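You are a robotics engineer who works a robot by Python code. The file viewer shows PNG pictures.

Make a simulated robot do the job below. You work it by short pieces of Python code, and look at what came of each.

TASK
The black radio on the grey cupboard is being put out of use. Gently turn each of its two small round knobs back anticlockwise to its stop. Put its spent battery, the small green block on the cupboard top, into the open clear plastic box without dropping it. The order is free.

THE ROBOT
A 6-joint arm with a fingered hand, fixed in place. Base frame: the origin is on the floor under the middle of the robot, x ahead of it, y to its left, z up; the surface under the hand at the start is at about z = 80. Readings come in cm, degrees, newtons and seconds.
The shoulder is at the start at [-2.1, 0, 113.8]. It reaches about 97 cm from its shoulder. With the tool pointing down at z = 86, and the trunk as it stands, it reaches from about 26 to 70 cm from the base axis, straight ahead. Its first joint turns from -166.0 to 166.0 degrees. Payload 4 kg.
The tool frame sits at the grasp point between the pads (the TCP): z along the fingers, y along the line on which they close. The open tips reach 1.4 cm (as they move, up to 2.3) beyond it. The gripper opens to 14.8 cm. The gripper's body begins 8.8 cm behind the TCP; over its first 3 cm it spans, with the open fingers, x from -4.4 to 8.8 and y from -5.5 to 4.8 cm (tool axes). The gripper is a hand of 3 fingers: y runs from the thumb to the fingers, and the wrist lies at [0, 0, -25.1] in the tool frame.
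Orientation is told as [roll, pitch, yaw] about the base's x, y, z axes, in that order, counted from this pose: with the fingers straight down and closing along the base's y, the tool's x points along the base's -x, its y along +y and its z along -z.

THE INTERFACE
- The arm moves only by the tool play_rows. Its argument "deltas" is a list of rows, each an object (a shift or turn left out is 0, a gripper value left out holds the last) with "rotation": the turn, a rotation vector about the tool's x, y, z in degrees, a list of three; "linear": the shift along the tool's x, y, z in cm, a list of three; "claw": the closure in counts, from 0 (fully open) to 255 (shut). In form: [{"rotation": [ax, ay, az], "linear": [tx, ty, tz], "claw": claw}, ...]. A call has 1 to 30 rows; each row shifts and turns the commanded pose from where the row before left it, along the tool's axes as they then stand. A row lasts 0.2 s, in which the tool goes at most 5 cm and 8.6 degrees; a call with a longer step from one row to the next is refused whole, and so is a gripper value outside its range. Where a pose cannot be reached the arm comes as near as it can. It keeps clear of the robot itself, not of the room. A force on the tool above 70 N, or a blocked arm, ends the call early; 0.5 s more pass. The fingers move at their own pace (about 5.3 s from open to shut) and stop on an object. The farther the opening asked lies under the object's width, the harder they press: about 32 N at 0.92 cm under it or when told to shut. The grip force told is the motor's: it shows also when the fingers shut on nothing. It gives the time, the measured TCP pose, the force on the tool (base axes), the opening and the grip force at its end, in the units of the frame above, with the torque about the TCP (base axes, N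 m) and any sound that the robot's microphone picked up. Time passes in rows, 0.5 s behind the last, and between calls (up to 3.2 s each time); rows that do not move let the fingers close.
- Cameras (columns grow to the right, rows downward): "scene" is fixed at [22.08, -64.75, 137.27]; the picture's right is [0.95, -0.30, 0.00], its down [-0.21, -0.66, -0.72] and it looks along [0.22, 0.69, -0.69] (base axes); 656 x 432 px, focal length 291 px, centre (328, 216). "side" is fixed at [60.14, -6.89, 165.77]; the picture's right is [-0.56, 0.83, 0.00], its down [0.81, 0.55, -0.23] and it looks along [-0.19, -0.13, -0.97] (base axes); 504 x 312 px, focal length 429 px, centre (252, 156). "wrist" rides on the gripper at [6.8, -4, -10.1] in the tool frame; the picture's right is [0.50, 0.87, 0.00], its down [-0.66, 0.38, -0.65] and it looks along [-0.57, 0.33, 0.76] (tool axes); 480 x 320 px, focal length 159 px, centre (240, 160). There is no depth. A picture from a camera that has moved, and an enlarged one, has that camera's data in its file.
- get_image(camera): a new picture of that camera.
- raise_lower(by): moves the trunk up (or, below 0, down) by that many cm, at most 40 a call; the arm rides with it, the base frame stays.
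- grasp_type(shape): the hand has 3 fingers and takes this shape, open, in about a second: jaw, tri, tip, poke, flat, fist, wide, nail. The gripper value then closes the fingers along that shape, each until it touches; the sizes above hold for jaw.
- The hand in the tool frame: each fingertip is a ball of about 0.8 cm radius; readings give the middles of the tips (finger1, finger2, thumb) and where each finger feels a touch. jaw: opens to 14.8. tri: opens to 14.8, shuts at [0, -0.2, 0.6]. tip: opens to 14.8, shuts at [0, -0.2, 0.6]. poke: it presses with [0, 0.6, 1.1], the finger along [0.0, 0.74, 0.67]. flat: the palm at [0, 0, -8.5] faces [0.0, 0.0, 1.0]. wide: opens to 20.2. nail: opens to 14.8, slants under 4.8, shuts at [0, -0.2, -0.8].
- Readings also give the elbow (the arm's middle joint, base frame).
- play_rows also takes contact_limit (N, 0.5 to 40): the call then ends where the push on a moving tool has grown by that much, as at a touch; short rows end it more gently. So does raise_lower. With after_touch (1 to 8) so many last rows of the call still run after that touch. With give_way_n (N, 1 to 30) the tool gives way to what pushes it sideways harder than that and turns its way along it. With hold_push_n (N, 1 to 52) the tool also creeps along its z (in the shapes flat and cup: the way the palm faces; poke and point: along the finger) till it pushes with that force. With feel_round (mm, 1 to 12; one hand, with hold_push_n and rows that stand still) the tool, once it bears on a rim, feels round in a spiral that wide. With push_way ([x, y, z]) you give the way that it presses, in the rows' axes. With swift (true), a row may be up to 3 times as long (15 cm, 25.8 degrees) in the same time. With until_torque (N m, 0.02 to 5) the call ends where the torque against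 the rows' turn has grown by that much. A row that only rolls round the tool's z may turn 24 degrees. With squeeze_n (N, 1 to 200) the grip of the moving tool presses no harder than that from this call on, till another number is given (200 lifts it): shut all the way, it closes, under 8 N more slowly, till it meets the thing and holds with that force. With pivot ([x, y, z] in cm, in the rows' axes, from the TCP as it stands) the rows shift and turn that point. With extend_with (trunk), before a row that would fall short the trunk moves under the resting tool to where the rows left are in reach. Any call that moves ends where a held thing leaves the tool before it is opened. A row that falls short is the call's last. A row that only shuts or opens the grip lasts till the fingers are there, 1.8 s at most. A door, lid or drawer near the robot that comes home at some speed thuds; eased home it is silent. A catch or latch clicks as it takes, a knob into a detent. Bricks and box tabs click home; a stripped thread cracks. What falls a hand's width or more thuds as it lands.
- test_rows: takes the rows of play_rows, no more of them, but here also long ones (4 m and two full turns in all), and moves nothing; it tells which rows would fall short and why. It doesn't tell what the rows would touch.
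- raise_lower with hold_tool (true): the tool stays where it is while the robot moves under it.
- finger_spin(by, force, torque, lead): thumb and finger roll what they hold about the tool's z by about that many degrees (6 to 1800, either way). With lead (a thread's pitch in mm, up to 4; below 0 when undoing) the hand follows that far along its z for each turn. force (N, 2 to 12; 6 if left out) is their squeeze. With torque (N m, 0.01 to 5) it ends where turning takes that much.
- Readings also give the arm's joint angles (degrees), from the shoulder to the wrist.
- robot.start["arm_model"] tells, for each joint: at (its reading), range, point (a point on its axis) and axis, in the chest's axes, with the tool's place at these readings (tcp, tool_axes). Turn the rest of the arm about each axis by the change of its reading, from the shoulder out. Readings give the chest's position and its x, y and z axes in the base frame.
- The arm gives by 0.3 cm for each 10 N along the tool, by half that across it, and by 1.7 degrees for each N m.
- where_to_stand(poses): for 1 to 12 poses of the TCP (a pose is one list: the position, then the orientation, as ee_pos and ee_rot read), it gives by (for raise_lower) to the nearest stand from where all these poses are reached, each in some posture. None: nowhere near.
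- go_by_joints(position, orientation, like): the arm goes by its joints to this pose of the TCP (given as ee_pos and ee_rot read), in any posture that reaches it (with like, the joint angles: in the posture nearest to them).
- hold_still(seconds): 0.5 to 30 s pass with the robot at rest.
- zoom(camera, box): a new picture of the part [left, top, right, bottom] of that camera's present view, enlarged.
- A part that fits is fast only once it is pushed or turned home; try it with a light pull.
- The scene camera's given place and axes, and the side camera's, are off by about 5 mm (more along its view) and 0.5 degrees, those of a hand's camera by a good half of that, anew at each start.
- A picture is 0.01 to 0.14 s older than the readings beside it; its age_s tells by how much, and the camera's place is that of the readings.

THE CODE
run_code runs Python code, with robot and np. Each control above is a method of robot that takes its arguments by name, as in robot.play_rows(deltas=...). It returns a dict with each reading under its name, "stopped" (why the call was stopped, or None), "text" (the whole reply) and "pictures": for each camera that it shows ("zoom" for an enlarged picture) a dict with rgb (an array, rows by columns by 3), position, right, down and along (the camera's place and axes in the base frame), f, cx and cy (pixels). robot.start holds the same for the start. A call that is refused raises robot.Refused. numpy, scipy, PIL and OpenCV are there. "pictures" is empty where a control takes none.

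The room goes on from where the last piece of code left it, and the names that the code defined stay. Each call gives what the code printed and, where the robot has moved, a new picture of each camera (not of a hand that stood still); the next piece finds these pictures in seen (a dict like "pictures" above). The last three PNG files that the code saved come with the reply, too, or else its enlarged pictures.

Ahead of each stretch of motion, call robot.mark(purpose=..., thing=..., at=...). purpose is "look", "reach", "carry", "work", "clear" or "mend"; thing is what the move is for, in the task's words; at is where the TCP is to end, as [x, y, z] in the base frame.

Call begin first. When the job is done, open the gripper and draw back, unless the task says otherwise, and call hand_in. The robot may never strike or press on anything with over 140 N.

Request:
begin()

```text
The code runs in /workdir/runs/start0.
clock: 0.0
ee_pos: [43.86, -24.18, 102.66]
ee_rot: [0.0, -0.1, 0.0]
contact_force: [0.4, -0.5, -1.1]
wrist_torque: [0.0, 0.01, 0.03]
gripper_width: 14.79
grasp_force: 0.1
shape: jaw
fingertips: [[7.12, 4.14, 0.58], [-7.18, 4.15, 0.61], [0.01, -8.2, 0.62]]
joint angles: [28.8, 23.1, 0.0, 96.0, 4.0, 54.9, -120.9]
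elbow: [17.66, -8.75, 144.66]
trunk travel left (down, up): [-28.6, 3.1]
chest position: [-4.99, -0.07, 114.12]
chest axes: [[0.9929, 0.0, -0.1192], [0.0, 1.0, 0.0], [0.1192, 0.0, 0.9929]]
at 0 s; pictures: scene, wrist, side
```

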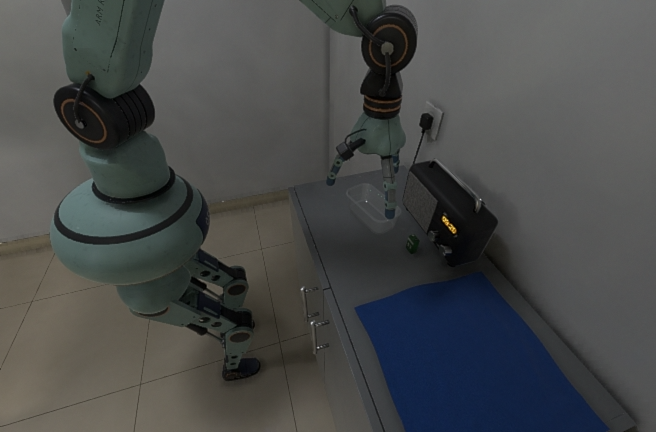

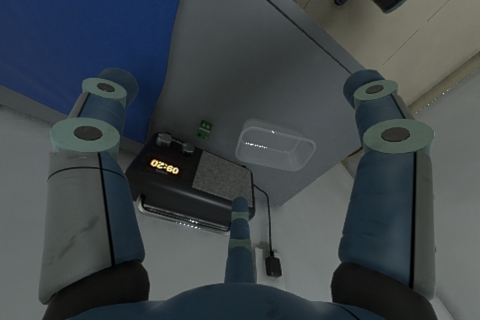

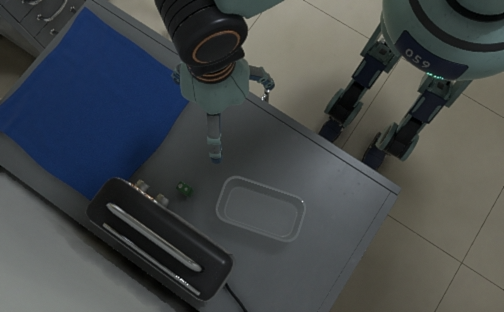

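```python
import json
print({k:v for k,v in robot.start.items() if k not in('pictures','text')})
from PIL import Image
def sv(p,n):
    Image.fromarray(np.asarray(p['rgb']).astype(np.uint8)).save(n)
z1=robot.zoom(camera='scene',box=[390,190,490,280])['pictures']['zoom']
z2=robot.zoom(camera='side',box=[120,160,210,220])['pictures']['zoom']
z3=robot.zoom(camera='wrist',box=[135,105,235,180])['pictures']['zoom']
for z in (z1,z2,z3): print({k:(v if k!='rgb' else v.shape) for k,v in z.items()})
```

```text
{'stopped': None, 'clock': 0.0, 'ee_pos': [43.86, -24.18, 102.66], 'ee_rot': [0.0, -0.1, 0.0], 'contact_force': [0.4, -0.5, -1.1], 'wrist_torque': [0.0, 0.01, 0.03], 'gripper_width': 14.79, 'grasp_force': 0.1, 'shape': 'jaw', 'fingertips': [[7.12, 4.14, 0.58], [-7.18, 4.15, 0.61], [0.01, -8.2, 0.62]], 'joint angles': [28.8, 23.1, 0.0, 96.0, 4.0, 54.9, -120.9], 'elbow': [17.66, -8.75, 144.66], 'trunk travel left (down, up)': [-28.6, 3.1], 'chest position': [-4.99, -0.07, 114.12], 'chest axes': [[0.9929, 0.0, -0.1192], [0.0, 1.0, 0.0], [0.1192, 0.0, 0.9929]], 'arm_model': {'at': [28.77, 23.08, 0.0, 96.03, 4.02, 54.94, -120.91], 'range': [[-164.0, 164.0], [-84.0, 118.0], [0.0, 0.0], [2.0, 147.0], [-164.0, 164.0], [-115.0, 115.0], [-172.0, 172.0]], 'point': [[3.0, 0.0, -16.75], [3.0, 0.0, 0.0], [6.86, -2.12, 10.33], [18.94, -8.75, 32.95], [29.03, -14.29, 30.89], [47.02, -24.17, 19.46], [47.86, -24.17, 12.51]], 'axis': [[0.0, 0.0, -1.0], [0.4812, 0.8766, 0.0], [0.0, 0.0, 0.0], [0.4812, 0.8766, 0.0], [0.7658, -0.4204, -0.4865], [0.5099, 0.858, 0.0612], [0.1193, 0.0, -0.9929]], 'slides': [False, False, False, False, False, False, False], 'tcp': [50.01, -24.17, -5.43], 'tool_axes': [[-0.9929, -0.0001, -0.1193], [0.0, 1.0, 0.0], [0.1193, 0.0, -0.9929]]}}
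{'position': array([ 22.08, -64.75, 137.27]), 'right': array([ 0.9544, -0.2986,  0.    ]), 'down': array([-0.2057, -0.6573, -0.725 ]), 'along': array([ 0.2165,  0.6919, -0.6888]), 'f': 1397.4, 'cx': -209.6, 'cy': 124.8, 'age_s': 0.11, 'rgb': (432, 656, 3)}
{'position': array([ 60.14,  -6.89, 165.77]), 'right': array([-0.5618,  0.8273,  0.    ]), 'down': array([ 0.8052,  0.5468, -0.2297]), 'along': array([-0.1901, -0.1291, -0.9733]), 'f': 2228.8, 'cx': 704.4, 'cy': -20.8, 'age_s': 0.116, 'rgb': (312, 504, 3)}
{'position': array([ 37.22, -28.2 , 112.94]), 'right': array([-5.012e-01,  8.653e-01, -4.000e-04]), 'down': array([0.654 , 0.3792, 0.6546]), 'along': array([ 0.5665,  0.3278, -0.7559]), 'f': 677.5, 'cx': 474.7, 'cy': 234.7, 'age_s': 0.108, 'rgb': (320, 480, 3)}
at 0 s; pictures: 002_zoom.png, 003_zoom.png, 004_zoom.png
```

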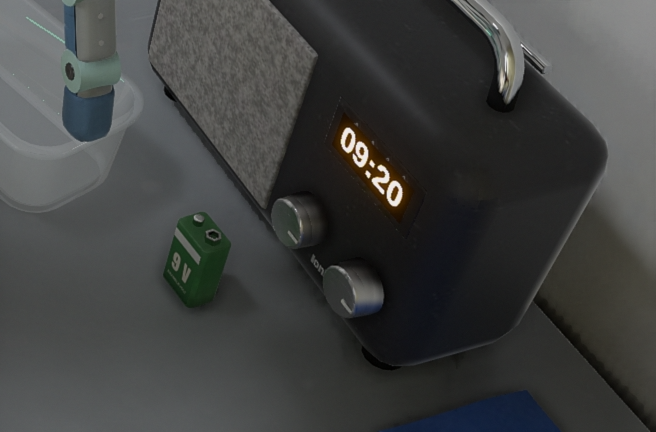

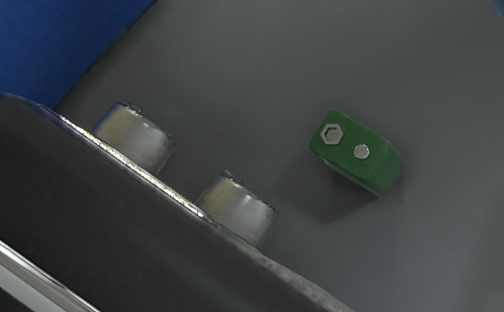

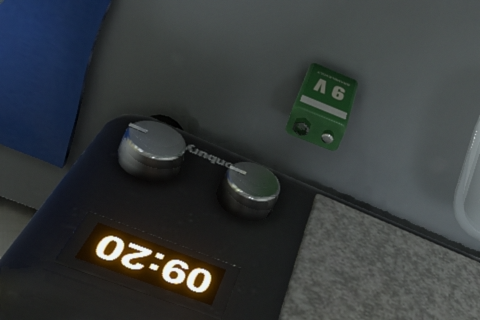

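```python
def ray(p,u,v):
    d=np.array(p['along'])+np.array(p['right'])*(u-p['cx'])/p['f']+np.array(p['down'])*(v-p['cy'])/p['f']
    return np.array(p['position'],float),d/np.linalg.norm(d)
def tri(obs):
    A=np.zeros((3,3));b=np.zeros(3);R=[]
    for p,u,v in obs:
        o,d=ray(p,u,v);M=np.eye(3)-np.outer(d,d);A+=M;b+=M@o;R.append((o,M))
    x=np.linalg.solve(A,b)
    return x.round(2),[round(float(np.linalg.norm(M@(x-o))),2) for o,M in R]
def onz(p,u,v,z):
    o,d=ray(p,u,v);return (o+d*(z-o[2])/d[2]).round(2)
def proj(p,X):
    d=np.array(X,float)-np.array(p['position']);a=d@np.array(p['along'])
    return np.array([p['cx']+p['f']*(d@np.array(p['right']))/a,p['cy']+p['f']*(d@np.array(p['down']))/a])
print('hex',tri([(z1,213,235),(z2,332,134),(z3,302,128)]))
print('round',tri([(z1,198.5,217),(z2,361.5,151.5),(z3,327,138)]))
print('knobA (right, -y) face',tri([(z1,338,291),(z2,147,117),(z3,155,139)]))
print('knobB face',tri([(z1,286,223),(z2,251,191),(z3,253,180)]))
a=robot.zoom(camera='scene',box=[400,220,460,265])['pictures']['zoom']
b=robot.zoom(camera='side',box=[200,160,320,255])['pictures']['zoom']
c=robot.zoom(camera='wrist',box=[225,105,330,185])['pictures']['zoom']
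```

```text
hex (array([ 56.76, -26.09,  84.47]), [0.25, 0.35, 0.54])
round (array([ 56.68, -24.8 ,  84.47]), [0.27, 0.34, 0.55])
knobA (right, -y) face (array([ 59.99, -31.87,  85.61]), [0.29, 0.46, 0.64])
knobB face (array([ 60.13, -27.13,  85.41]), [0.27, 0.41, 0.61])
at 0 s; pictures: 005_zoom.png, 006_zoom.png, 007_zoom.png
```

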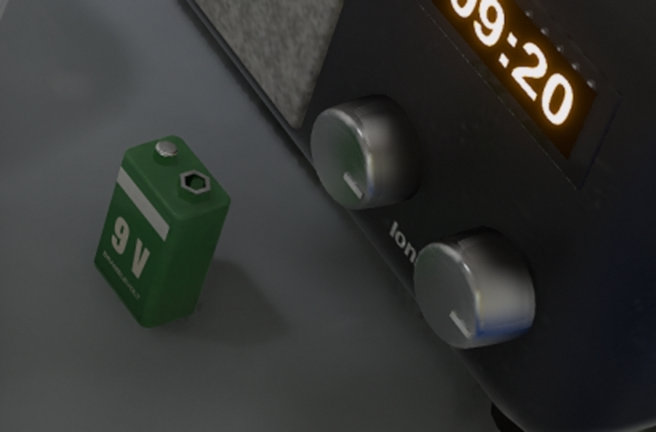

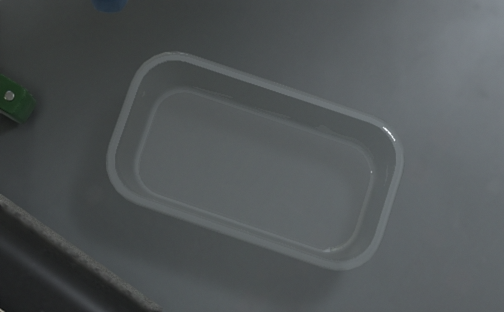

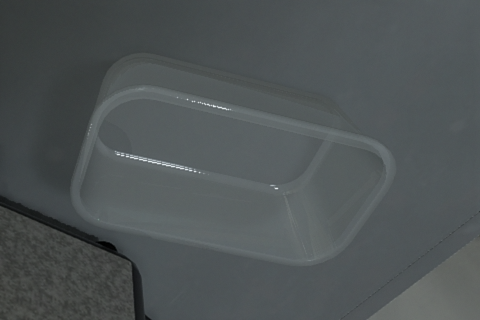

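```python
S=robot.get_image(camera='scene')['pictures']['scene']; D=robot.get_image(camera='side')['pictures']['side']; W=robot.get_image(camera='wrist')['pictures']['wrist']
# box rim for candidates z
for z in (83,84,85,86):
    print(z,'side',[onz(b,*q,z)[:2].tolist() for q in [(160,55),(396,133),(362,264),(112,183)]])
    print(z,'wrist',[onz(c,*q,z)[:2].tolist() for q in [(112,92),(391,150),(328,261),(74,213)]])
# battery
for z in (84.2,):
    print([onz(a,*q,z).tolist() for q in [(124,151),(177,134),(232,199),(172,222)]])
    print([onz(z2,*q,z).tolist() for q in [(331,109),(391,143),(367,181),(307,147)]])
print('bat bottom', tri([(a,143,328),(z3,310,63)]),tri([(a,95,264),(z3,358,79)]))
e=robot.zoom(camera='scene',box=[335,170,425,240])['pictures']['zoom']
f=robot.zoom(camera='side',box=[70,165,250,312])['pictures']['zoom']
g=robot.zoom(camera='wrist',box=[145,120,205,160])['pictures']['zoom']
```

```text
83 side [[49.64, -18.77], [45.66, -4.59], [53.15, -2.12], [57.46, -16.75]]
83 wrist [[51.29, -18.71], [46.51, -3.04], [54.88, 0.18], [59.66, -16.36]]
84 side [[49.76, -18.62], [45.83, -4.61], [53.24, -2.18], [57.49, -16.63]]
84 wrist [[50.82, -19.03], [46.2, -3.88], [54.29, -0.77], [58.91, -16.75]]
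85 side [[49.89, -18.48], [46.01, -4.64], [53.32, -2.24], [57.53, -16.51]]
85 wrist [[50.35, -19.35], [45.89, -4.72], [53.7, -1.72], [58.16, -17.15]]
86 side [[50.02, -18.34], [46.18, -4.67], [53.41, -2.3], [57.56, -16.39]]
86 wrist [[49.88, -19.66], [45.58, -5.56], [53.11, -2.67], [57.41, -17.54]]
[[55.69, -24.15, 84.2], [57.29, -24.03, 84.2], [57.49, -26.44, 84.2], [55.65, -26.67, 84.2]]
[[56.08, -26.39, 84.2], [55.86, -23.8, 84.2], [57.5, -23.7, 84.2], [57.73, -26.28, 84.2]]
bat bottom (array([ 55.13, -27.46,  81.19]), [0.08, 0.08]) (array([ 55.07, -24.95,  80.82]), [0.04, 0.04])
at 0 s; pictures: 011_zoom.png, 012_zoom.png, 013_zoom.png
```

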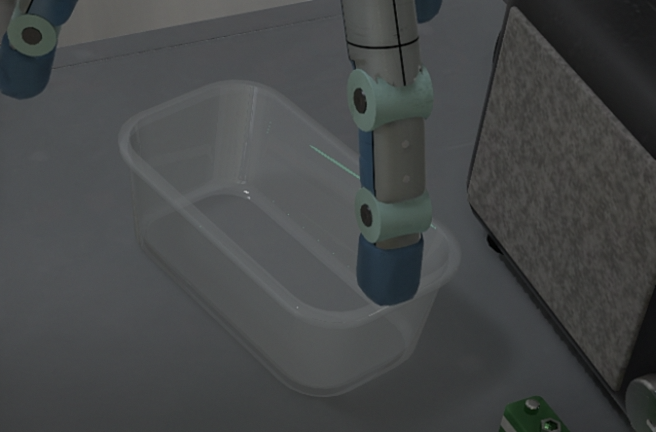

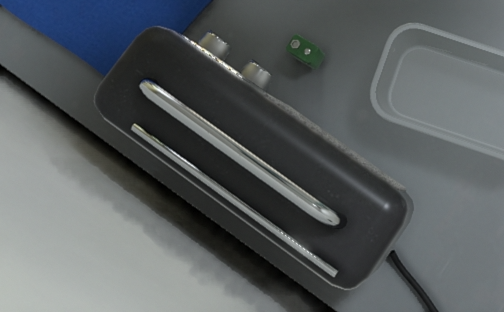

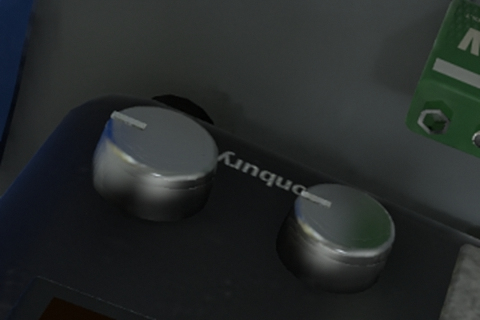

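```python
from scipy.spatial.transform import Rotation as Rot
import cv2
R0=np.diag([-1.,1,-1])
def Rof(rpy): return Rot.from_euler('xyz',rpy,degrees=True).as_matrix()@R0
def rpy(R): return Rot.from_matrix(R@R0.T).as_euler('xyz',degrees=True)
st=robot.start
def tips(r): return [np.array(r['ee_pos'])+Rof(r['ee_rot'])@np.array(t) for t in r['fingertips']]
T=tips(st);print(T)
def overlay(p,pts,name,rad=0.8,scale=1):
    im=np.ascontiguousarray(np.asarray(p['rgb']).astype(np.uint8))
    im=np.clip((im/255.)**0.7*255,0,255).astype(np.uint8)
    if scale!=1: im=cv2.resize(im,None,fx=scale,fy=scale,interpolation=cv2.INTER_CUBIC)
    for X in pts:
        u=proj(p,X)*scale;dist=(np.array(X)-p['position'])@p['along']
        cv2.circle(im,(int(round(u[0])),int(round(u[1]))),max(1,int(scale*rad*p['f']/dist)),(255,0,0),1)
    Image.fromarray(im).save(name)
h1=robot.zoom(camera='scene',box=[270,80,480,225])['pictures']['zoom']
h2=robot.zoom(camera='side',box=[150,50,310,175])['pictures']['zoom']
overlay(h1,T,'h1.png',scale=2);overlay(h2,T,'h2.png',scale=2);overlay(W,T,'h3.png',scale=2)
print('edge side',onz(D,399,188,80),onz(D,250,100,80),onz(D,328,310,80))
print('edge scene',onz(S,289,188,80),onz(S,378,430,80))
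print('corner',tri([(D,399.5,188),(S,288.5,188)]))
```

```text
[array([ 36.74102313, -20.04      , 102.06757415]), array([ 51.04105371, -20.03      , 102.06253239]), array([ 43.85108212, -32.38      , 102.03998349])]
edge side [32.2  10.04 80.  ] [ 33.53 -25.48  80.  ] [60.11 10.5  80.  ]
edge scene [32.11  8.81 80.  ] [ 32.82 -57.37  80.  ]
corner (array([31.99, 10.23, 79.04]), [0.17, 0.17])
at 0 s; pictures: h1.png, h2.png, h3.png
```

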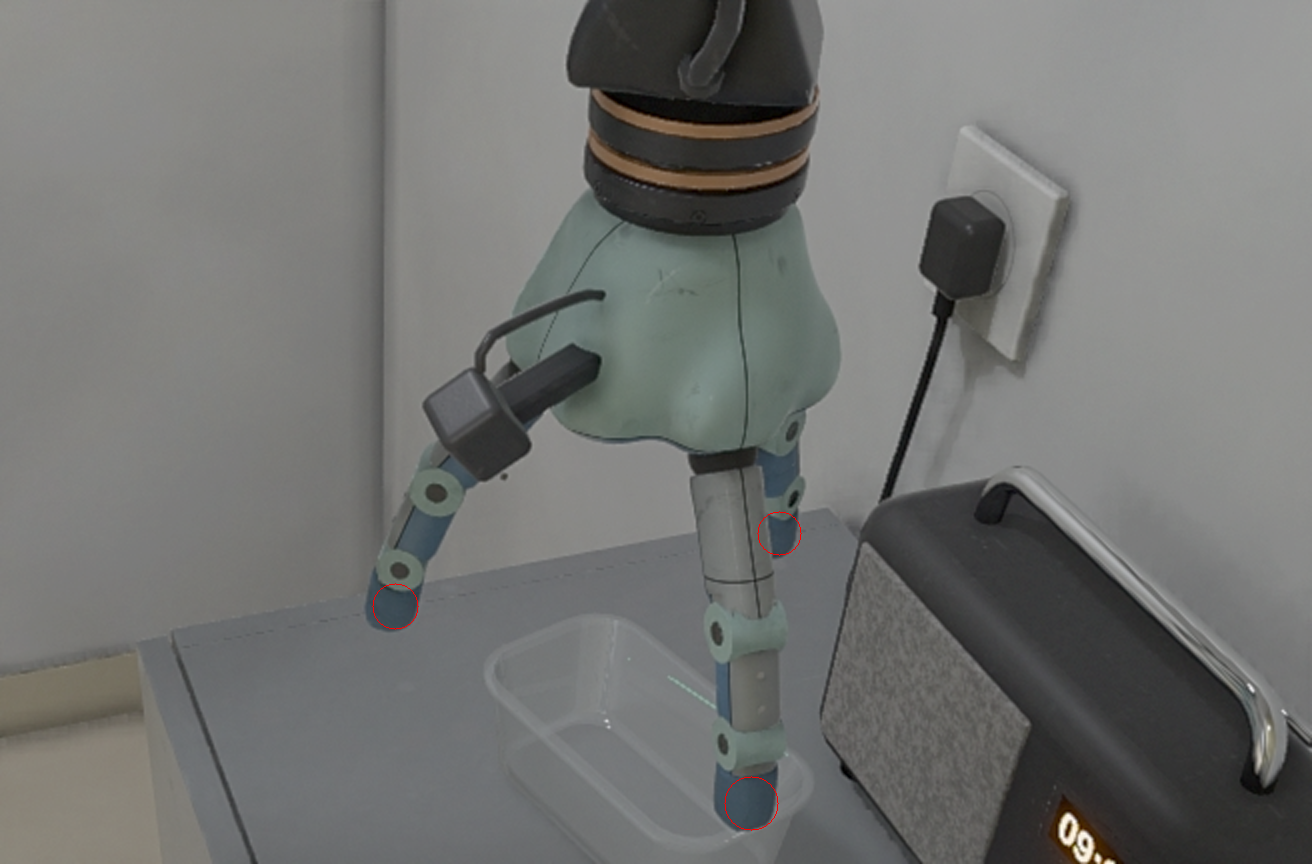

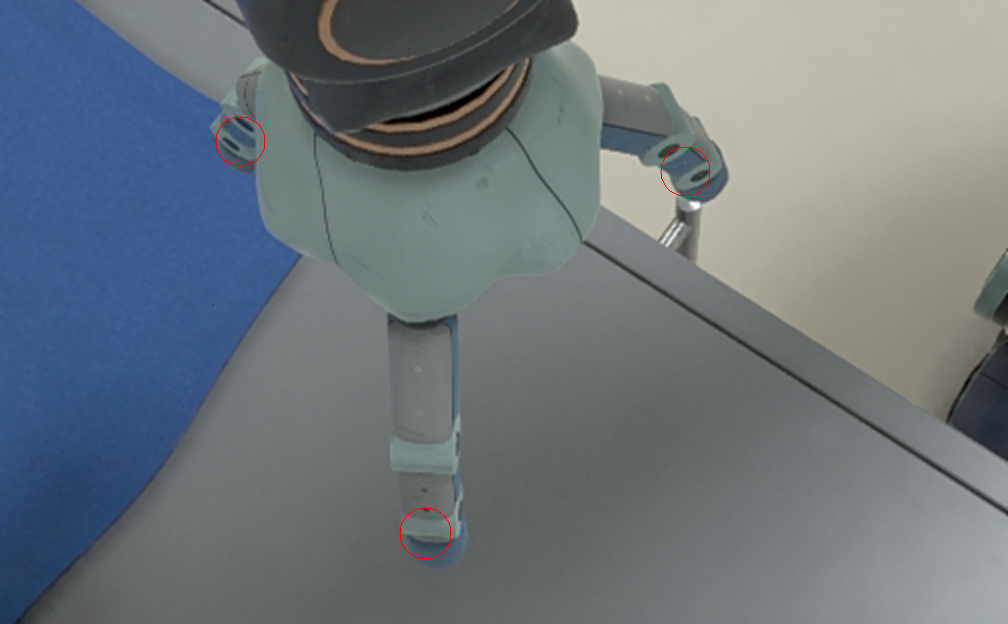

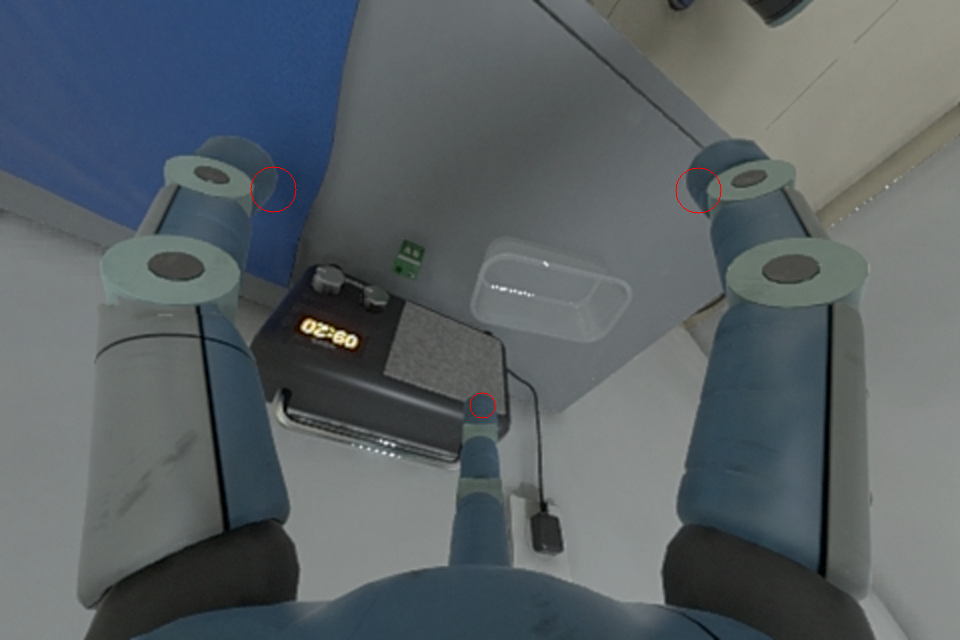

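```python
def zoomv(cam,box,name,g=0.7,scale=2):
    p=robot.zoom(camera=cam,box=[int(round(x)) for x in box])['pictures']['zoom']
    im=np.clip((np.asarray(p['rgb'])/255.)**g*255,0,255).astype(np.uint8)
    im=cv2.resize(im,None,fx=scale,fy=scale,interpolation=cv2.INTER_CUBIC)
    q=dict(p);q['rgb']=im;q['f']=p['f']*scale;q['cx']=p['cx']*scale;q['cy']=p['cy']*scale;q['cam']=cam
    Image.fromarray(im).save(name);return q
t1=zoomv('wrist',[30,55,180,155],'t1.png');t2=zoomv('wrist',[300,55,450,155],'t2.png');t3=zoomv('wrist',[180,180,300,260],'t3.png')
print({k:v for k,v in W.items() if k!='rgb'})
for t,X in ((t1,T[2]),(t2,T[0]),(t3,T[1])): print(t['f'],t['cx'],t['cy'],proj(t,X))
```

```text
{'position': array([ 37.22, -28.2 , 112.94]), 'right': array([-5.012e-01,  8.653e-01, -4.000e-04]), 'down': array([0.654 , 0.3792, 0.6546]), 'along': array([ 0.5665,  0.3278, -0.7559]), 'f': 158.8, 'cx': 240.0, 'cy': 160.0, 'age_s': 0.108}
1016.2 1344.0 672.0 [680.65492121 252.77846396]
1016.2 -384.0 672.0 [314.89129589 257.17004269]
1270.4 480.0 -160.0 [489.9529108 180.2633532]
at 0 s; pictures: t1.png, t2.png, t3.png
```

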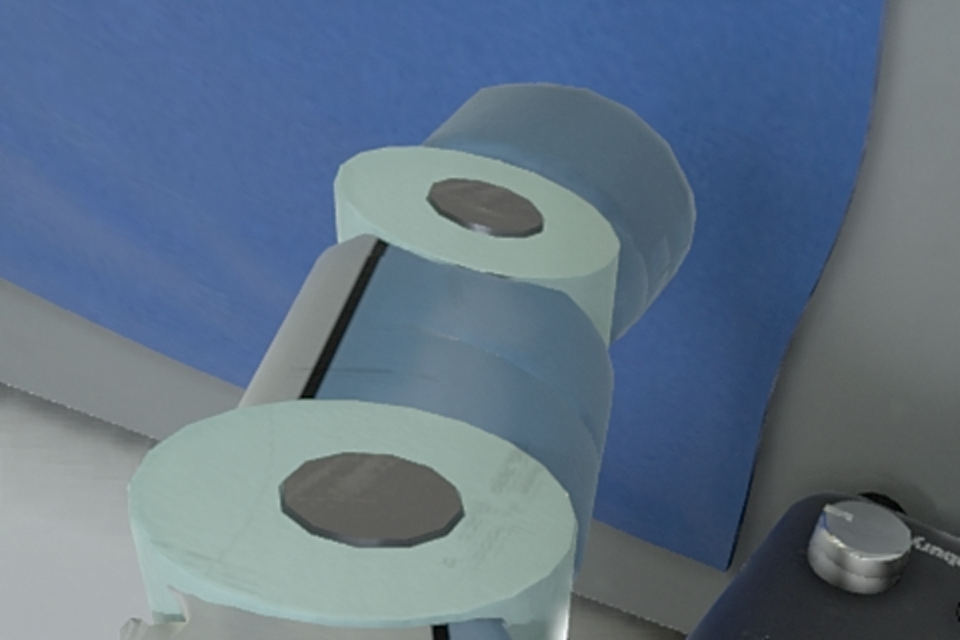

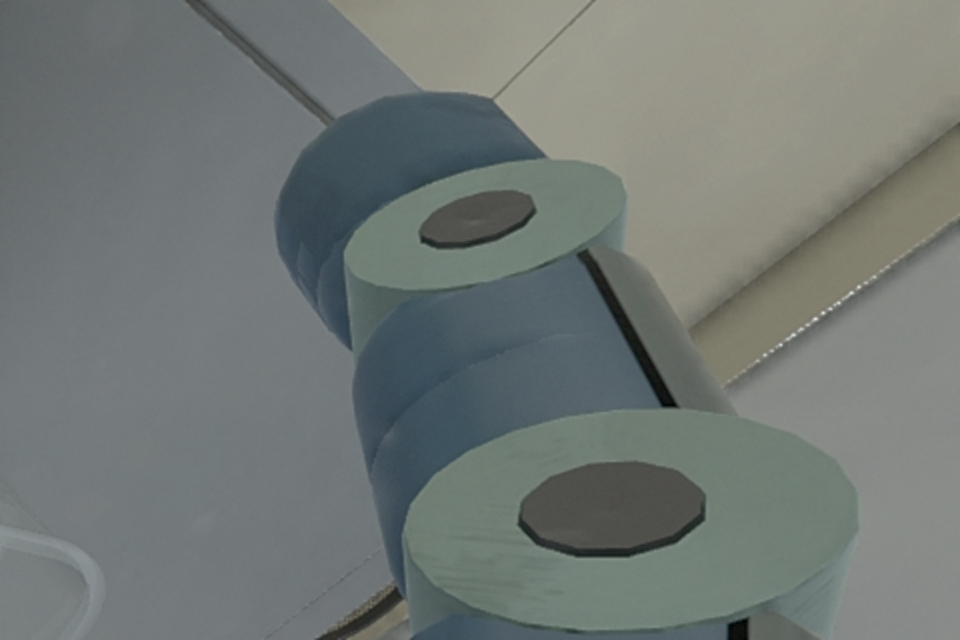

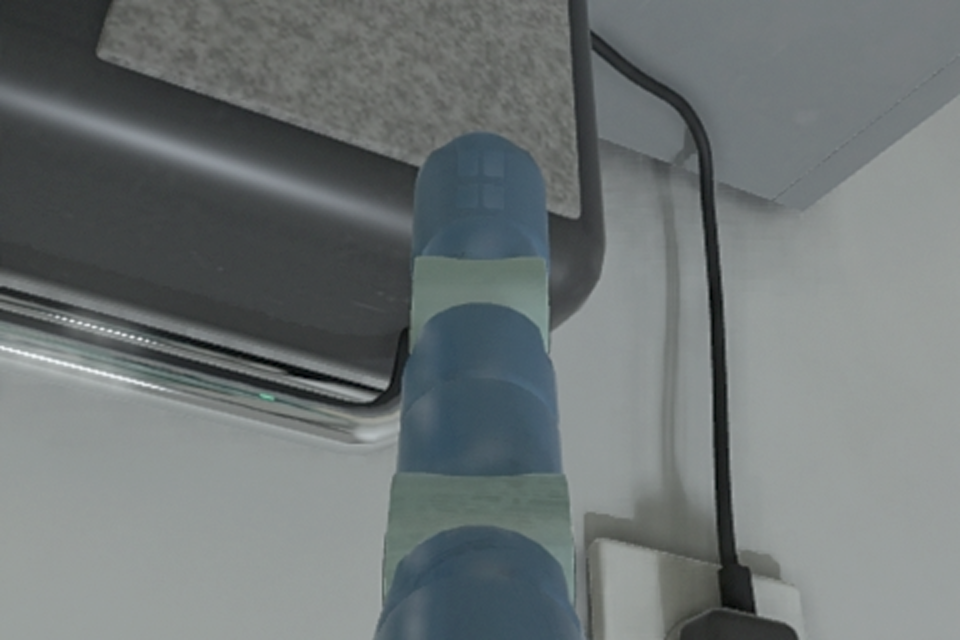

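```python
r1=zoomv('scene',[365,150,545,270],'r1.png',g=0.55);r2=zoomv('wrist',[115,125,280,235],'r2.png',g=0.55);r3=zoomv('side',[60,170,280,305],'r3.png',g=0.55)
```

```text
at 0 s; pictures: r1.png, r2.png, r3.png
```

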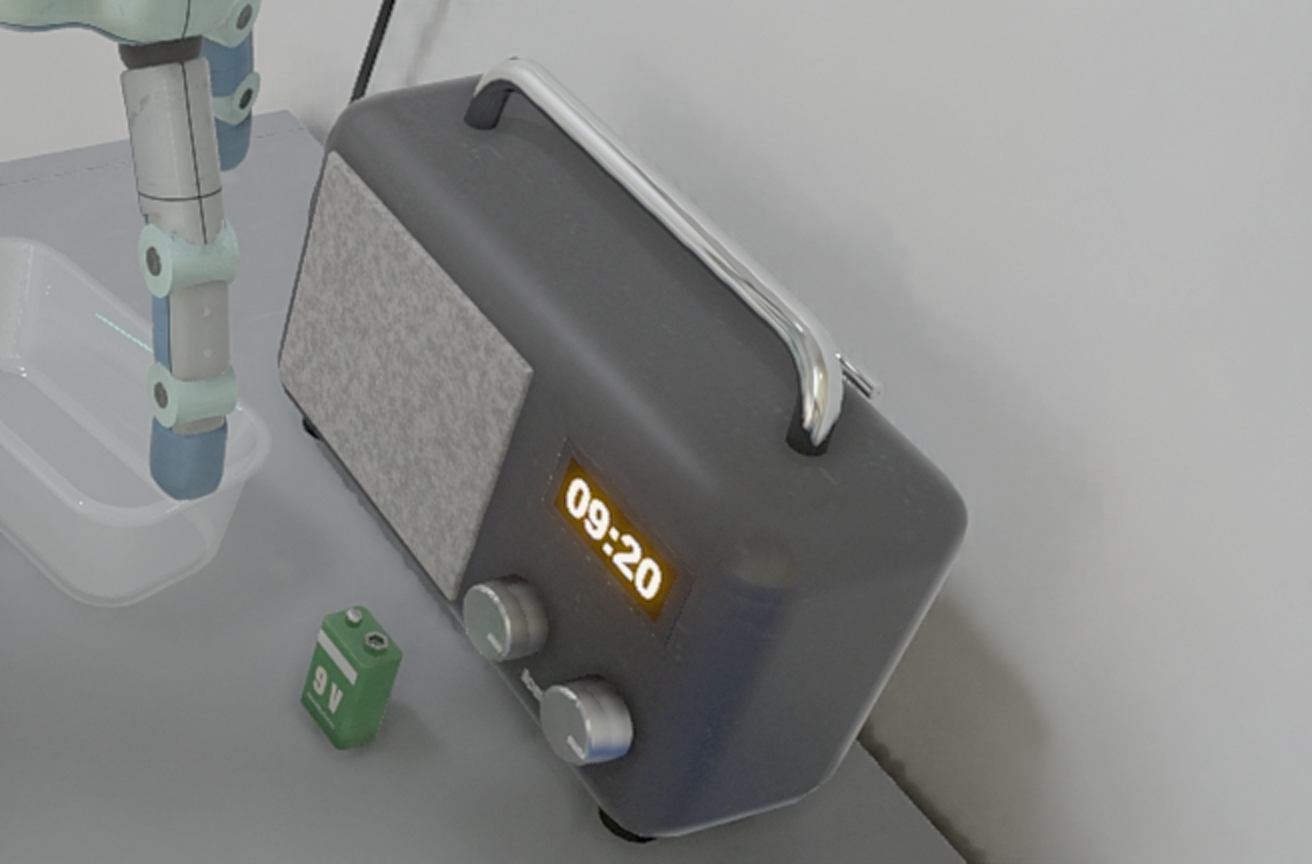

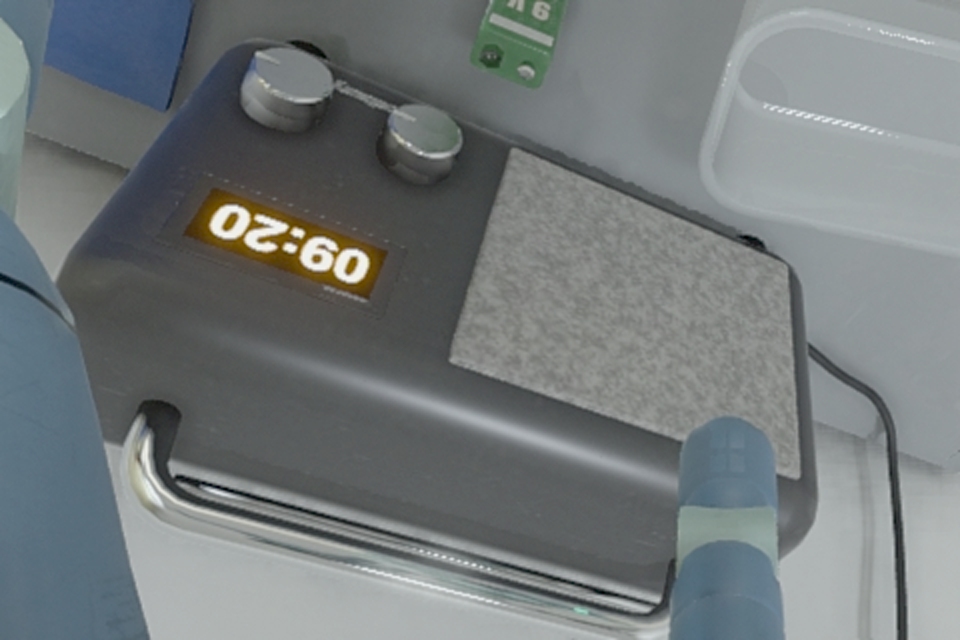

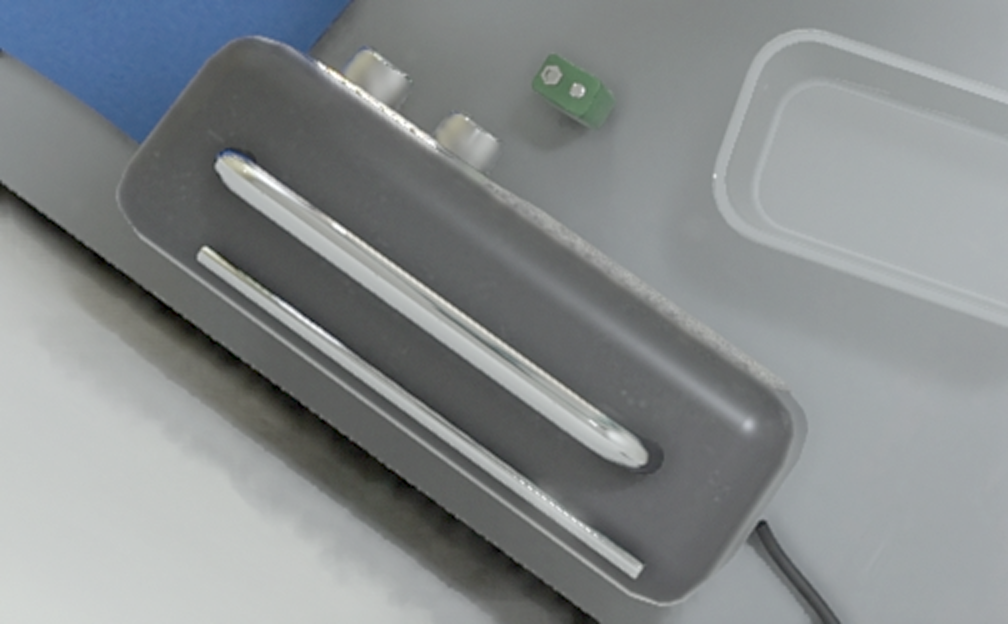

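```python
from scipy.optimize import least_squares
for p in (z1,a,e,h1,S): p['cam']='scene'
for p in (z2,b,f,h2,D): p['cam']='side'
for p in (z3,c,g,W): p['cam']='wrist'
CAL={k:np.zeros(6) for k in('scene','side','wrist')}
def cor(p,cal=None):
    v=(cal or CAL)[p['cam']];B=np.array([p['right'],p['down'],p['along']]).T
    q=dict(p);q['position']=np.array(p['position'])+B@v[:3]
    B2=B@Rot.from_rotvec(v[3:],degrees=True).as_matrix()
    q['right'],q['down'],q['along']=B2.T;return q
OBS={
'hex':[(a,195,181),(z2,332,134),(z3,302,128)],
'round':[(a,166,147),(z2,361.5,151.5),(z3,327,138)],
'g_tr':[(r1,529,373),(r2,450,361)],
'g_br':[(r1,453,600),(r2,512,148)],
'g_bl':[(r1,281,367),(r2,788,265)],
'g_tl':[(r1,332,153),(r2,799,477)],
'd1':[(r1,572,458),(r2,369,300)],'d2':[(r1,678,571),(r2,184,234)],'d3':[(r1,656,622),(r2,214,188)],'d4':[(r1,554,505),(r2,388,251)],
'pAi':[(a,452,313),(g,145,126)],'pBi':[(a,346,174),(g,330,204)],
'pAo':[(a,469,335),(g,113,115)],'pBo':[(a,361,196),(g,302,195)],
'kA':[(a,445,296),(z2,147,117),(g,162,143)],'kB':[(a,340,157),(z2,251,191),(g,344,219)],
'hbase':[(r1,808,441),(r2,160,414),(r3,240,162)],
'corner':[(D,399.5,188),(h1,136,641)],
'cback':[(r1,288,110),(t3,802,211)],
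}
KN=[(h1,392/2,605/2,T[0]),(h1,777/2,535/2,T[1]),(h1,745/2,800/2,T[2]),(h2,350,88,T[0]),(h2,219,270.5,T[1]),(t1,565,197,T[2]),(t2,404,207,T[0]),(t3,481,198,T[1])]
def ba():
    names=list(OBS);X0=[tri([(cor(p),u,v) for p,u,v in OBS[n]])[0] for n in names]
    def res(x):
        cal={k:x[6*i:6*i+6] for i,k in enumerate(('scene','side','wrist'))};r=[]
        for k,s in (('scene',[.4,.4,1,.4,.4,.4]),('side',[.4,.4,1,.4,.4,.4]),('wrist',[.25,.25,1,.3,.3,.3])): r+=list(cal[k]/s)
        def er(p,u,v,X,s):
            q=cor(p,cal);dist=(X-q['position'])@q['along'];return list((proj(q,X)-[u,v])/q['f']*dist/s)
        for i,n in enumerate(names):
            for p,u,v in OBS[n]: r+=er(p,u,v,x[18+3*i:21+3*i],0.15 if n in('corner','hbase','cback') else 0.06)
        for p,u,v,X in KN: r+=er(p,u,v,X,0.1)
        return np.array(r)
    s=least_squares(res,np.r_[np.concatenate([CAL[k] for k in('scene','side','wrist')]),np.ravel(X0)],loss='soft_l1')
    for i,k in enumerate(('scene','side','wrist')): CAL[k]=s.x[6*i:6*i+6];print(k,CAL[k].round(2))
    P={n:s.x[18+3*i:21+3*i] for i,n in enumerate(names)}
    for n in names: print(n,P[n].round(2))
    print('rms',np.sqrt(np.mean(s.fun**2)).round(2),'known',s.fun[-2*len(KN):].round(1));return P
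P=ba()
```

```text
scene [ 0.46  0.32 -0.26  0.3  -0.36  0.04]
side [ 0.35 -0.16  2.49  0.19 -0.72  0.1 ]
wrist [ 0.13 -0.04  1.32 -0.08 -0.03  0.15]
hex [ 56.47 -26.17  84.98]
round [ 56.38 -24.94  84.99]
g_tr [ 61.18 -23.96  93.77]
g_br [ 61.19 -23.92  83.17]
g_bl [ 60.84 -11.41  83.84]
g_tl [ 60.94 -11.49  94.01]
d1 [ 61.28 -26.79  92.52]
d2 [ 61.33 -32.11  92.54]
d3 [ 61.3  -32.14  90.43]
d4 [ 61.23 -26.79  90.46]
pAi [ 59.68 -32.24  85.65]
pBi [ 59.63 -27.65  85.75]
pAo [ 59.67 -32.96  85.71]
pBo [ 59.66 -28.36  85.72]
kA [ 59.75 -31.78  85.81]
kB [ 59.76 -27.17  85.86]
hbase [ 65.5  -30.85  95.57]
corner [33.21 -4.62 37.92]
cback [71.33  7.12 82.1 ]
rms 15.39 known [ 0.1  0.5 -0.5 -0.3  0.1  0.4  0.8 -1.8 -1.4  1.6  0.6  0.1 -0.4 -0.8
  0.2  1.2]
at 0 s; pictures: none, as the robot has not moved
```

```python
OBS['corner']=[(D,399.5,188),(h1,68,320.5)]
P=ba()
for z in (84.5,85,85.5,86):
    print(z,'side',[onz(cor(b),*q,z)[:2].tolist() for q in [(280,79),(401,200),(230,241),(120,110)]])
# box rim outline top view from three cameras
import matplotlib; matplotlib.use('Agg')
```

```text
scene [ 0.01  0.13 -0.43  0.05  0.07 -0.13]
side [-0.3  -0.02  0.59  0.21 -0.09 -0.19]
wrist [ 0.15 -0.03  1.33 -0.17 -0.06 -0.04]
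hex [ 56.76 -26.13  84.69]
round [ 56.67 -24.87  84.69]
g_tr [ 61.48 -23.88  93.61]
g_br [ 61.61 -23.84  82.8 ]
g_bl [ 61.45 -10.99  83.2 ]
g_tl [ 61.39 -11.15  93.67]
d1 [ 61.58 -26.74  92.36]
d2 [ 61.6  -32.11  92.42]
d3 [ 61.6  -32.14  90.27]
d4 [ 61.55 -26.75  90.26]
pAi [ 60.   -32.26  85.42]
pBi [ 59.97 -27.62  85.48]
pAo [ 59.98 -32.99  85.49]
pBo [ 60.   -28.33  85.46]
kA [ 60.09 -31.8   85.57]
kB [ 60.11 -27.13  85.57]
hbase [ 65.97 -30.85  95.42]
corner [31.91  9.45 79.67]
cback [72.77  8.64 80.79]
rms 0.47 known [ 0.4 -0.  -0.9 -0.4  0.2  0.3 -0.1  0.4 -0.3  0.   0.4 -0.4 -0.2 -0.8
 -0.   0.9]
84.5 side [[46.99, -12.51], [48.89, -2.94], [56.29, -9.68], [53.72, -19.13]]
85 side [[47.08, -12.48], [48.96, -2.97], [56.31, -9.66], [53.76, -19.05]]
85.5 side [[47.16, -12.44], [49.03, -3.0], [56.33, -9.65], [53.8, -18.98]]
86 side [[47.24, -12.41], [49.1, -3.02], [56.36, -9.63], [53.84, -18.9]]
Traceback (most recent call last):
  File "code8", line 7, in <module>
    import matplotlib; matplotlib.use('Agg')
    ^^^^^^^^^^^^^^^^^
ModuleNotFoundError: No module named 'matplotlib'
at 0 s; pictures: none, as the robot has not moved
```

```python
def rect(p,z,x0,x1,y0,y1,s=30):
    q=cor(p);xs=np.arange(x0,x1,1/s);ys=np.arange(y0,y1,1/s)
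    Y,X=np.meshgrid(ys,xs);d=np.stack([X,Y,np.full_like(X,z)],-1)-q['position']
    al=d@q['along'];u=q['cx']+q['f']*(d@q['right'])/al-.5;v=q['cy']+q['f']*(d@q['down'])/al-.5
    return cv2.remap(np.asarray(p['rgb']).astype(np.uint8),u.astype(np.float32),v.astype(np.float32),cv2.INTER_LINEAR)
# outer rim points
rim=[(b,[(220,62),(280,80),(350,107),(403,160),(390,212),(345,269),(280,254),(200,228),(130,201),(107,160),(125,103),(170,52)]),
     (c,[(140,86),(230,102),(330,126),(396,165),(360,225),(305,266),(200,249),(110,229),(71,195),(85,140)]),
     (e,[(119,140),(170,97),(240,80),(320,130),(461,255),(330,327),(220,250),(160,197)])]
def rr(x):
    cx,cy,z,th,L,Wd,r=x;out=[]
    for p,pts in rim:
        q=cor(p)
        for u,v in pts:
            o,d=ray(q,u,v);X=o+d*(z-o[2])/d[2];dx,dy=X[0]-cx,X[1]-cy
            l=np.abs([-np.sin(th)*dx+np.cos(th)*dy,np.cos(th)*dx+np.sin(th)*dy])-[L-r,Wd-r]
            out.append(np.linalg.norm(np.maximum(l,0))+min(l.max(),0)-r)
    return out
s=least_squares(rr,[51.7,-11,85,0.27,8,4.7,2],loss='soft_l1',f_scale=.1);print(s.x.round(2),np.degrees(s.x[3]),np.round(s.fun,2))
print('bat top',[onz(cor(z2),*q,84.45).tolist() for q in [(331,109),(391,143),(367,181),(307,147)]])
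print('bat bottom', tri([(cor(a),143,328),(cor(z3),310,63)]),tri([(cor(a),95,264),(cor(z3),358,79)]))
# finger joint discs
Rt=Rof(st['ee_rot']);p0=np.array(st['ee_pos'])
for n,o in (('th_mid',[(h1,358.5,316.5),(t1,371,499)]),('th_dist',[(h1,361.5,372),(t1,485,207)]),('f1_mid',[(h1,218,246),(t2,612,507)]),('f1_dist',[(h1,199.5,285),(t2,478,218)])):
    X,er=tri([(cor(p),u,v) for p,u,v in o]);print(n,(Rt.T@(X-p0)).round(2),er)
def Ry(d): return Rot.from_euler('y',d,degrees=True).as_matrix()
def Rz(d): return Rot.from_euler('z',d,degrees=True).as_matrix()
Rb=Rz(4)@Ry(-10)@Rz(-90)@R0; Rk=Ry(-82)@Rz(-150)@R0
print(rpy(Rb),rpy(Rk),Rb,Rk)
print(robot.where_to_stand(poses=[[57,-25.5,84]+list(rpy(Rb)),[52,-11,84]+list(rpy(Rz(11)@Rb)),[60.2,-27.1,85.6]+list(rpy(Rk)),[56,-31.8,85.6]+list(rpy(Rk)),[54,-27,87]+list(rpy(Rk))])['text'])
```

```text
[ 51.8  -11.08  85.71   0.27   8.09   4.61   2.87] 15.402944606550548 [ 0.01  0.13 -0.05  0.01  0.03 -0.05 -0.08  0.02 -0.04 -0.05 -0.1  -0.04
 -0.09 -0.07 -0.08 -0.07 -0.17  0.18  0.18  0.01  0.08  0.02 -0.03  0.16
  0.01 -0.4   0.03  0.28  0.09  0.19]
bat top [[56.02, -26.78, 84.45], [55.8, -24.21, 84.45], [57.42, -24.1, 84.45], [57.65, -26.66, 84.45]]
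bat bottom (array([ 55.97, -26.9 ,  80.09]), [0.08, 0.08]) (array([ 55.86, -24.38,  79.79]), [0.03, 0.03])
th_mid [ 0.93 -6.49 -4.62] [0.02, 0.02]
th_dist [ 0.85 -7.73 -1.47] [0.0, 0.0]
f1_mid [ 6.14  2.82 -4.48] [0.06, 0.06]
f1_dist [ 7.13  3.36 -1.33] [0.07, 0.07]
[ 1.00000000e+01 -1.27222187e-14 -8.60000000e+01] [  74.30030021   59.04786932 -103.55286811] [[-6.97564737e-02  9.82408811e-01  1.73225179e-01]
 [ 9.97564050e-01  6.86967162e-02  1.21130845e-02]
 [-3.85576410e-17  1.73648178e-01 -9.84807753e-01]] [[ 0.12052744  0.06958655  0.99026807]
 [ 0.5        -0.8660254   0.        ]
 [ 0.8575973   0.49513403 -0.1391731 ]]
by: 0.0
at 0 s; pictures: scene, wrist, side
```

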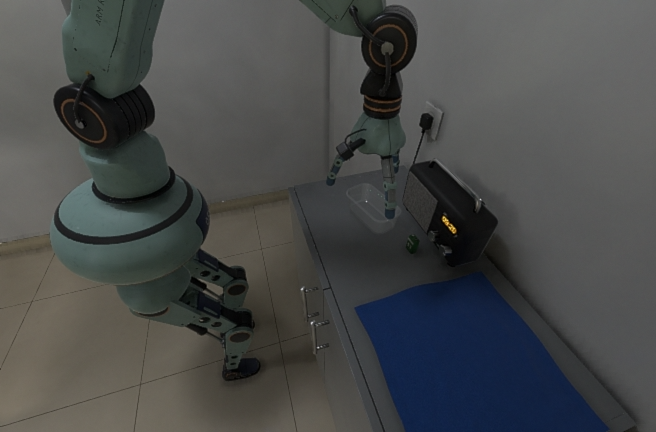

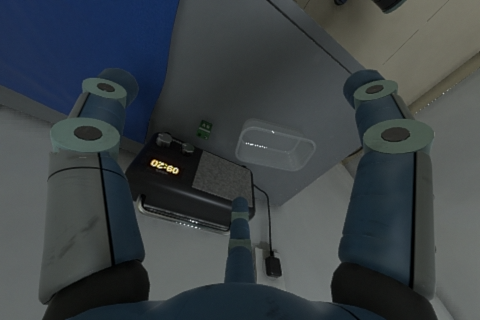

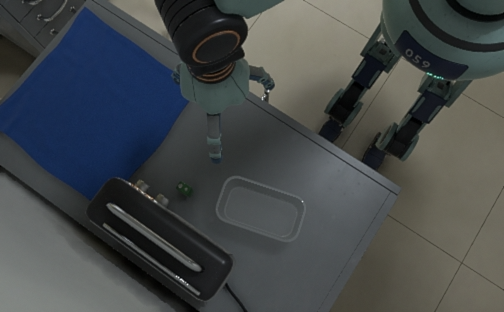

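```python
from scipy.spatial.transform import Slerp
from scipy.interpolate import CubicSpline
last=st
def pose(r=None):
    r=r or last;return np.array(r['ee_pos'],float),Rof(r['ee_rot'])
def rows_from(poses,claws=None,start=None):
    p,R=start or pose();rows=[]
    for i,(q,Q) in enumerate(poses):
        row={'linear':(R.T@(q-p)).tolist(),'rotation':Rot.from_matrix(R.T@Q).as_rotvec(degrees=True).tolist()}
        if claws is not None:
            cl=claws if np.isscalar(claws) else claws[i]
            if cl is not None: row['claw']=float(cl)
        rows.append(row);p,R=q,Q
    return rows
def ease(t): return t*t*(3-2*t)
def bez(ps,t):
    ps=[np.array(x,float) for x in ps]
    while len(ps)>1: ps=[(1-t)*u+t*v for u,v in zip(ps,ps[1:])]
    return ps[0]
def path(ctrl,R1,n,start=None,rs=(0,1)):
    p,R=start or pose();sl=Slerp([0,1],Rot.from_matrix([R,R1]))
    return [(bez([p]+list(ctrl),ease(i/n)),sl(ease(np.clip((i/n-rs[0])/(rs[1]-rs[0]),0,1))).as_matrix()) for i in range(1,n+1)]
def play(rows,**k):
    global last
    last=robot.play_rows(deltas=rows,**k);print(last['text']);return last
Rb=Rz(4.3)@Ry(-10)@Rz(-90)@R0
bat=np.array([56.72,-25.47,83.7])
pg=bat+Rz(4.3)@[0.42,0,0]-0.6*Rb[:,2]
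pre=pg-3.5*Rb[:,2]
rows=rows_from(path([[51,-25,100],pre-5*Rb[:,2],pre],Rb,21,rs=(0,.85)),176)
print(pg,pre,robot.test_rows(deltas=rows)['text'])
robot.mark(purpose='reach',thing='spent battery',at=pg.tolist())
last=robot.grasp_type(shape='tip');print(last['text'])
play(rows)
```

```text
[ 57.03492213 -25.44632089  84.29088465] [ 56.42886429 -25.4918906   87.73771179] every row is in reach
fingertips at the last pose, as now bent (base frame): [[60.1, -18.1, 87.9], [61.2, -32.3, 87.9], [48.5, -26.1, 85.8]]
clock: 0.9
ee_pos: [43.87, -24.18, 102.66]
ee_rot: [0.0, -0.1, 0.0]
contact_force: [0.1, -0.8, 0.0]
wrist_torque: [-0.02, -0.01, -0.02]
gripper_width: 14.79
grasp_force: 0.0
shape: tip
fingertips: [[7.12, 4.14, 0.58], [-7.18, 4.15, 0.61], [0.01, -8.2, 0.62]]
joint angles: [28.8, 23.1, 0.0, 96.0, 4.0, 54.9, -120.9]
elbow: [17.66, -8.75, 144.66]
trunk travel left (down, up): [-28.6, 3.1]
chest position: [-4.99, -0.07, 114.12]
chest axes: [[0.9929, 0.0, -0.1192], [0.0, 1.0, 0.0], [0.1192, 0.0, 0.9929]]
clock: 5.4
ee_pos: [56.53, -25.57, 87.8]
ee_rot: [10.0, -0.2, -85.3]
contact_force: [0.8, 0.1, -0.5]
wrist_torque: [0.04, 0.02, 0.04]
gripper_width: 4.51
grasp_force: 0.1
shape: tip
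fingertips: [[2.66, 1.48, 0.65], [-2.7, 1.53, 0.59], [0.01, -3.14, 0.6]]
joint angles: [25.6, 46.8, 0.0, 80.1, 12.5, 38.7, -38.9]
elbow: [27.39, -12.78, 133.18]
joints allow a turn about the tool's z of: [210.0, -130.0]
trunk travel left (down, up): [-28.6, 3.1]
chest position: [-4.99, -0.07, 114.12]
chest axes: [[0.9929, 0.0, -0.1193], [0.0, 1.0, 0.0], [0.1193, 0.0, 0.9929]]
at 5 s; pictures: scene, wrist, side
```

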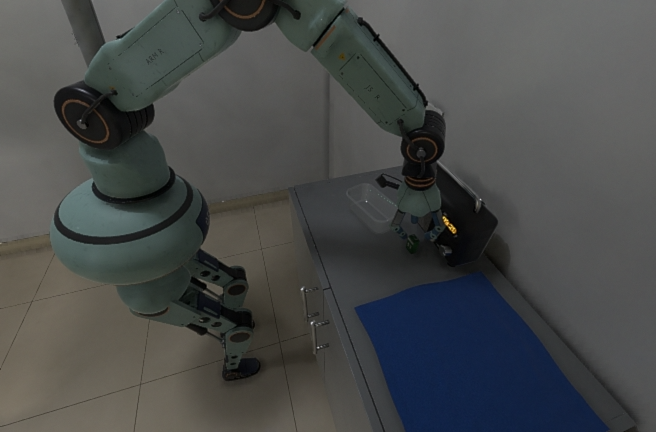

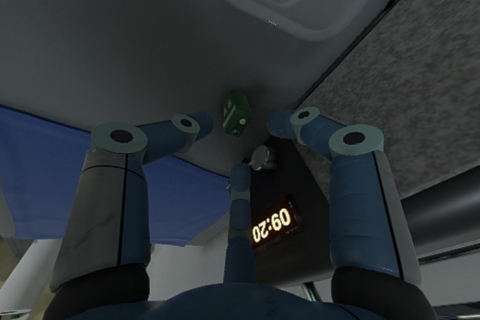

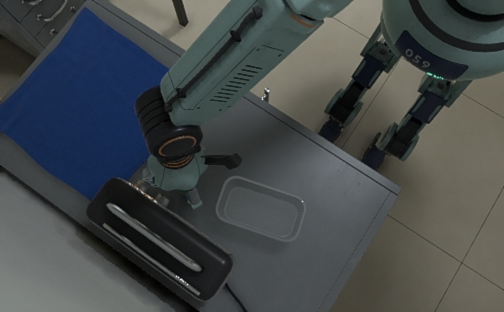

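```python
w1=zoomv('wrist',[165,80,315,180],'w1.png',g=0.55);s1=zoomv('scene',[365,185,485,265],'s1.png',g=0.55);w1b=zoomv('wrist',[80,50,400,263],'w1b.png',g=0.55)
st1=last;T1=tips(last)
print([proj(cor(w1),P[n]).round() for n in('hex','round','kB','pBi')],[proj(cor(w1),X).round() for X in T1],[proj(cor(s1),X).round() for X in T1])
```

```text
[array([431., 336.]), array([476., 264.]), array([584., 502.]), array([556., 515.])] [array([711., 303.]), array([472., 606.]), array([220., 305.])] [array([554., 387.]), array([700., 545.]), array([442., 544.])]
at 5 s; pictures: w1.png, s1.png, w1b.png
```

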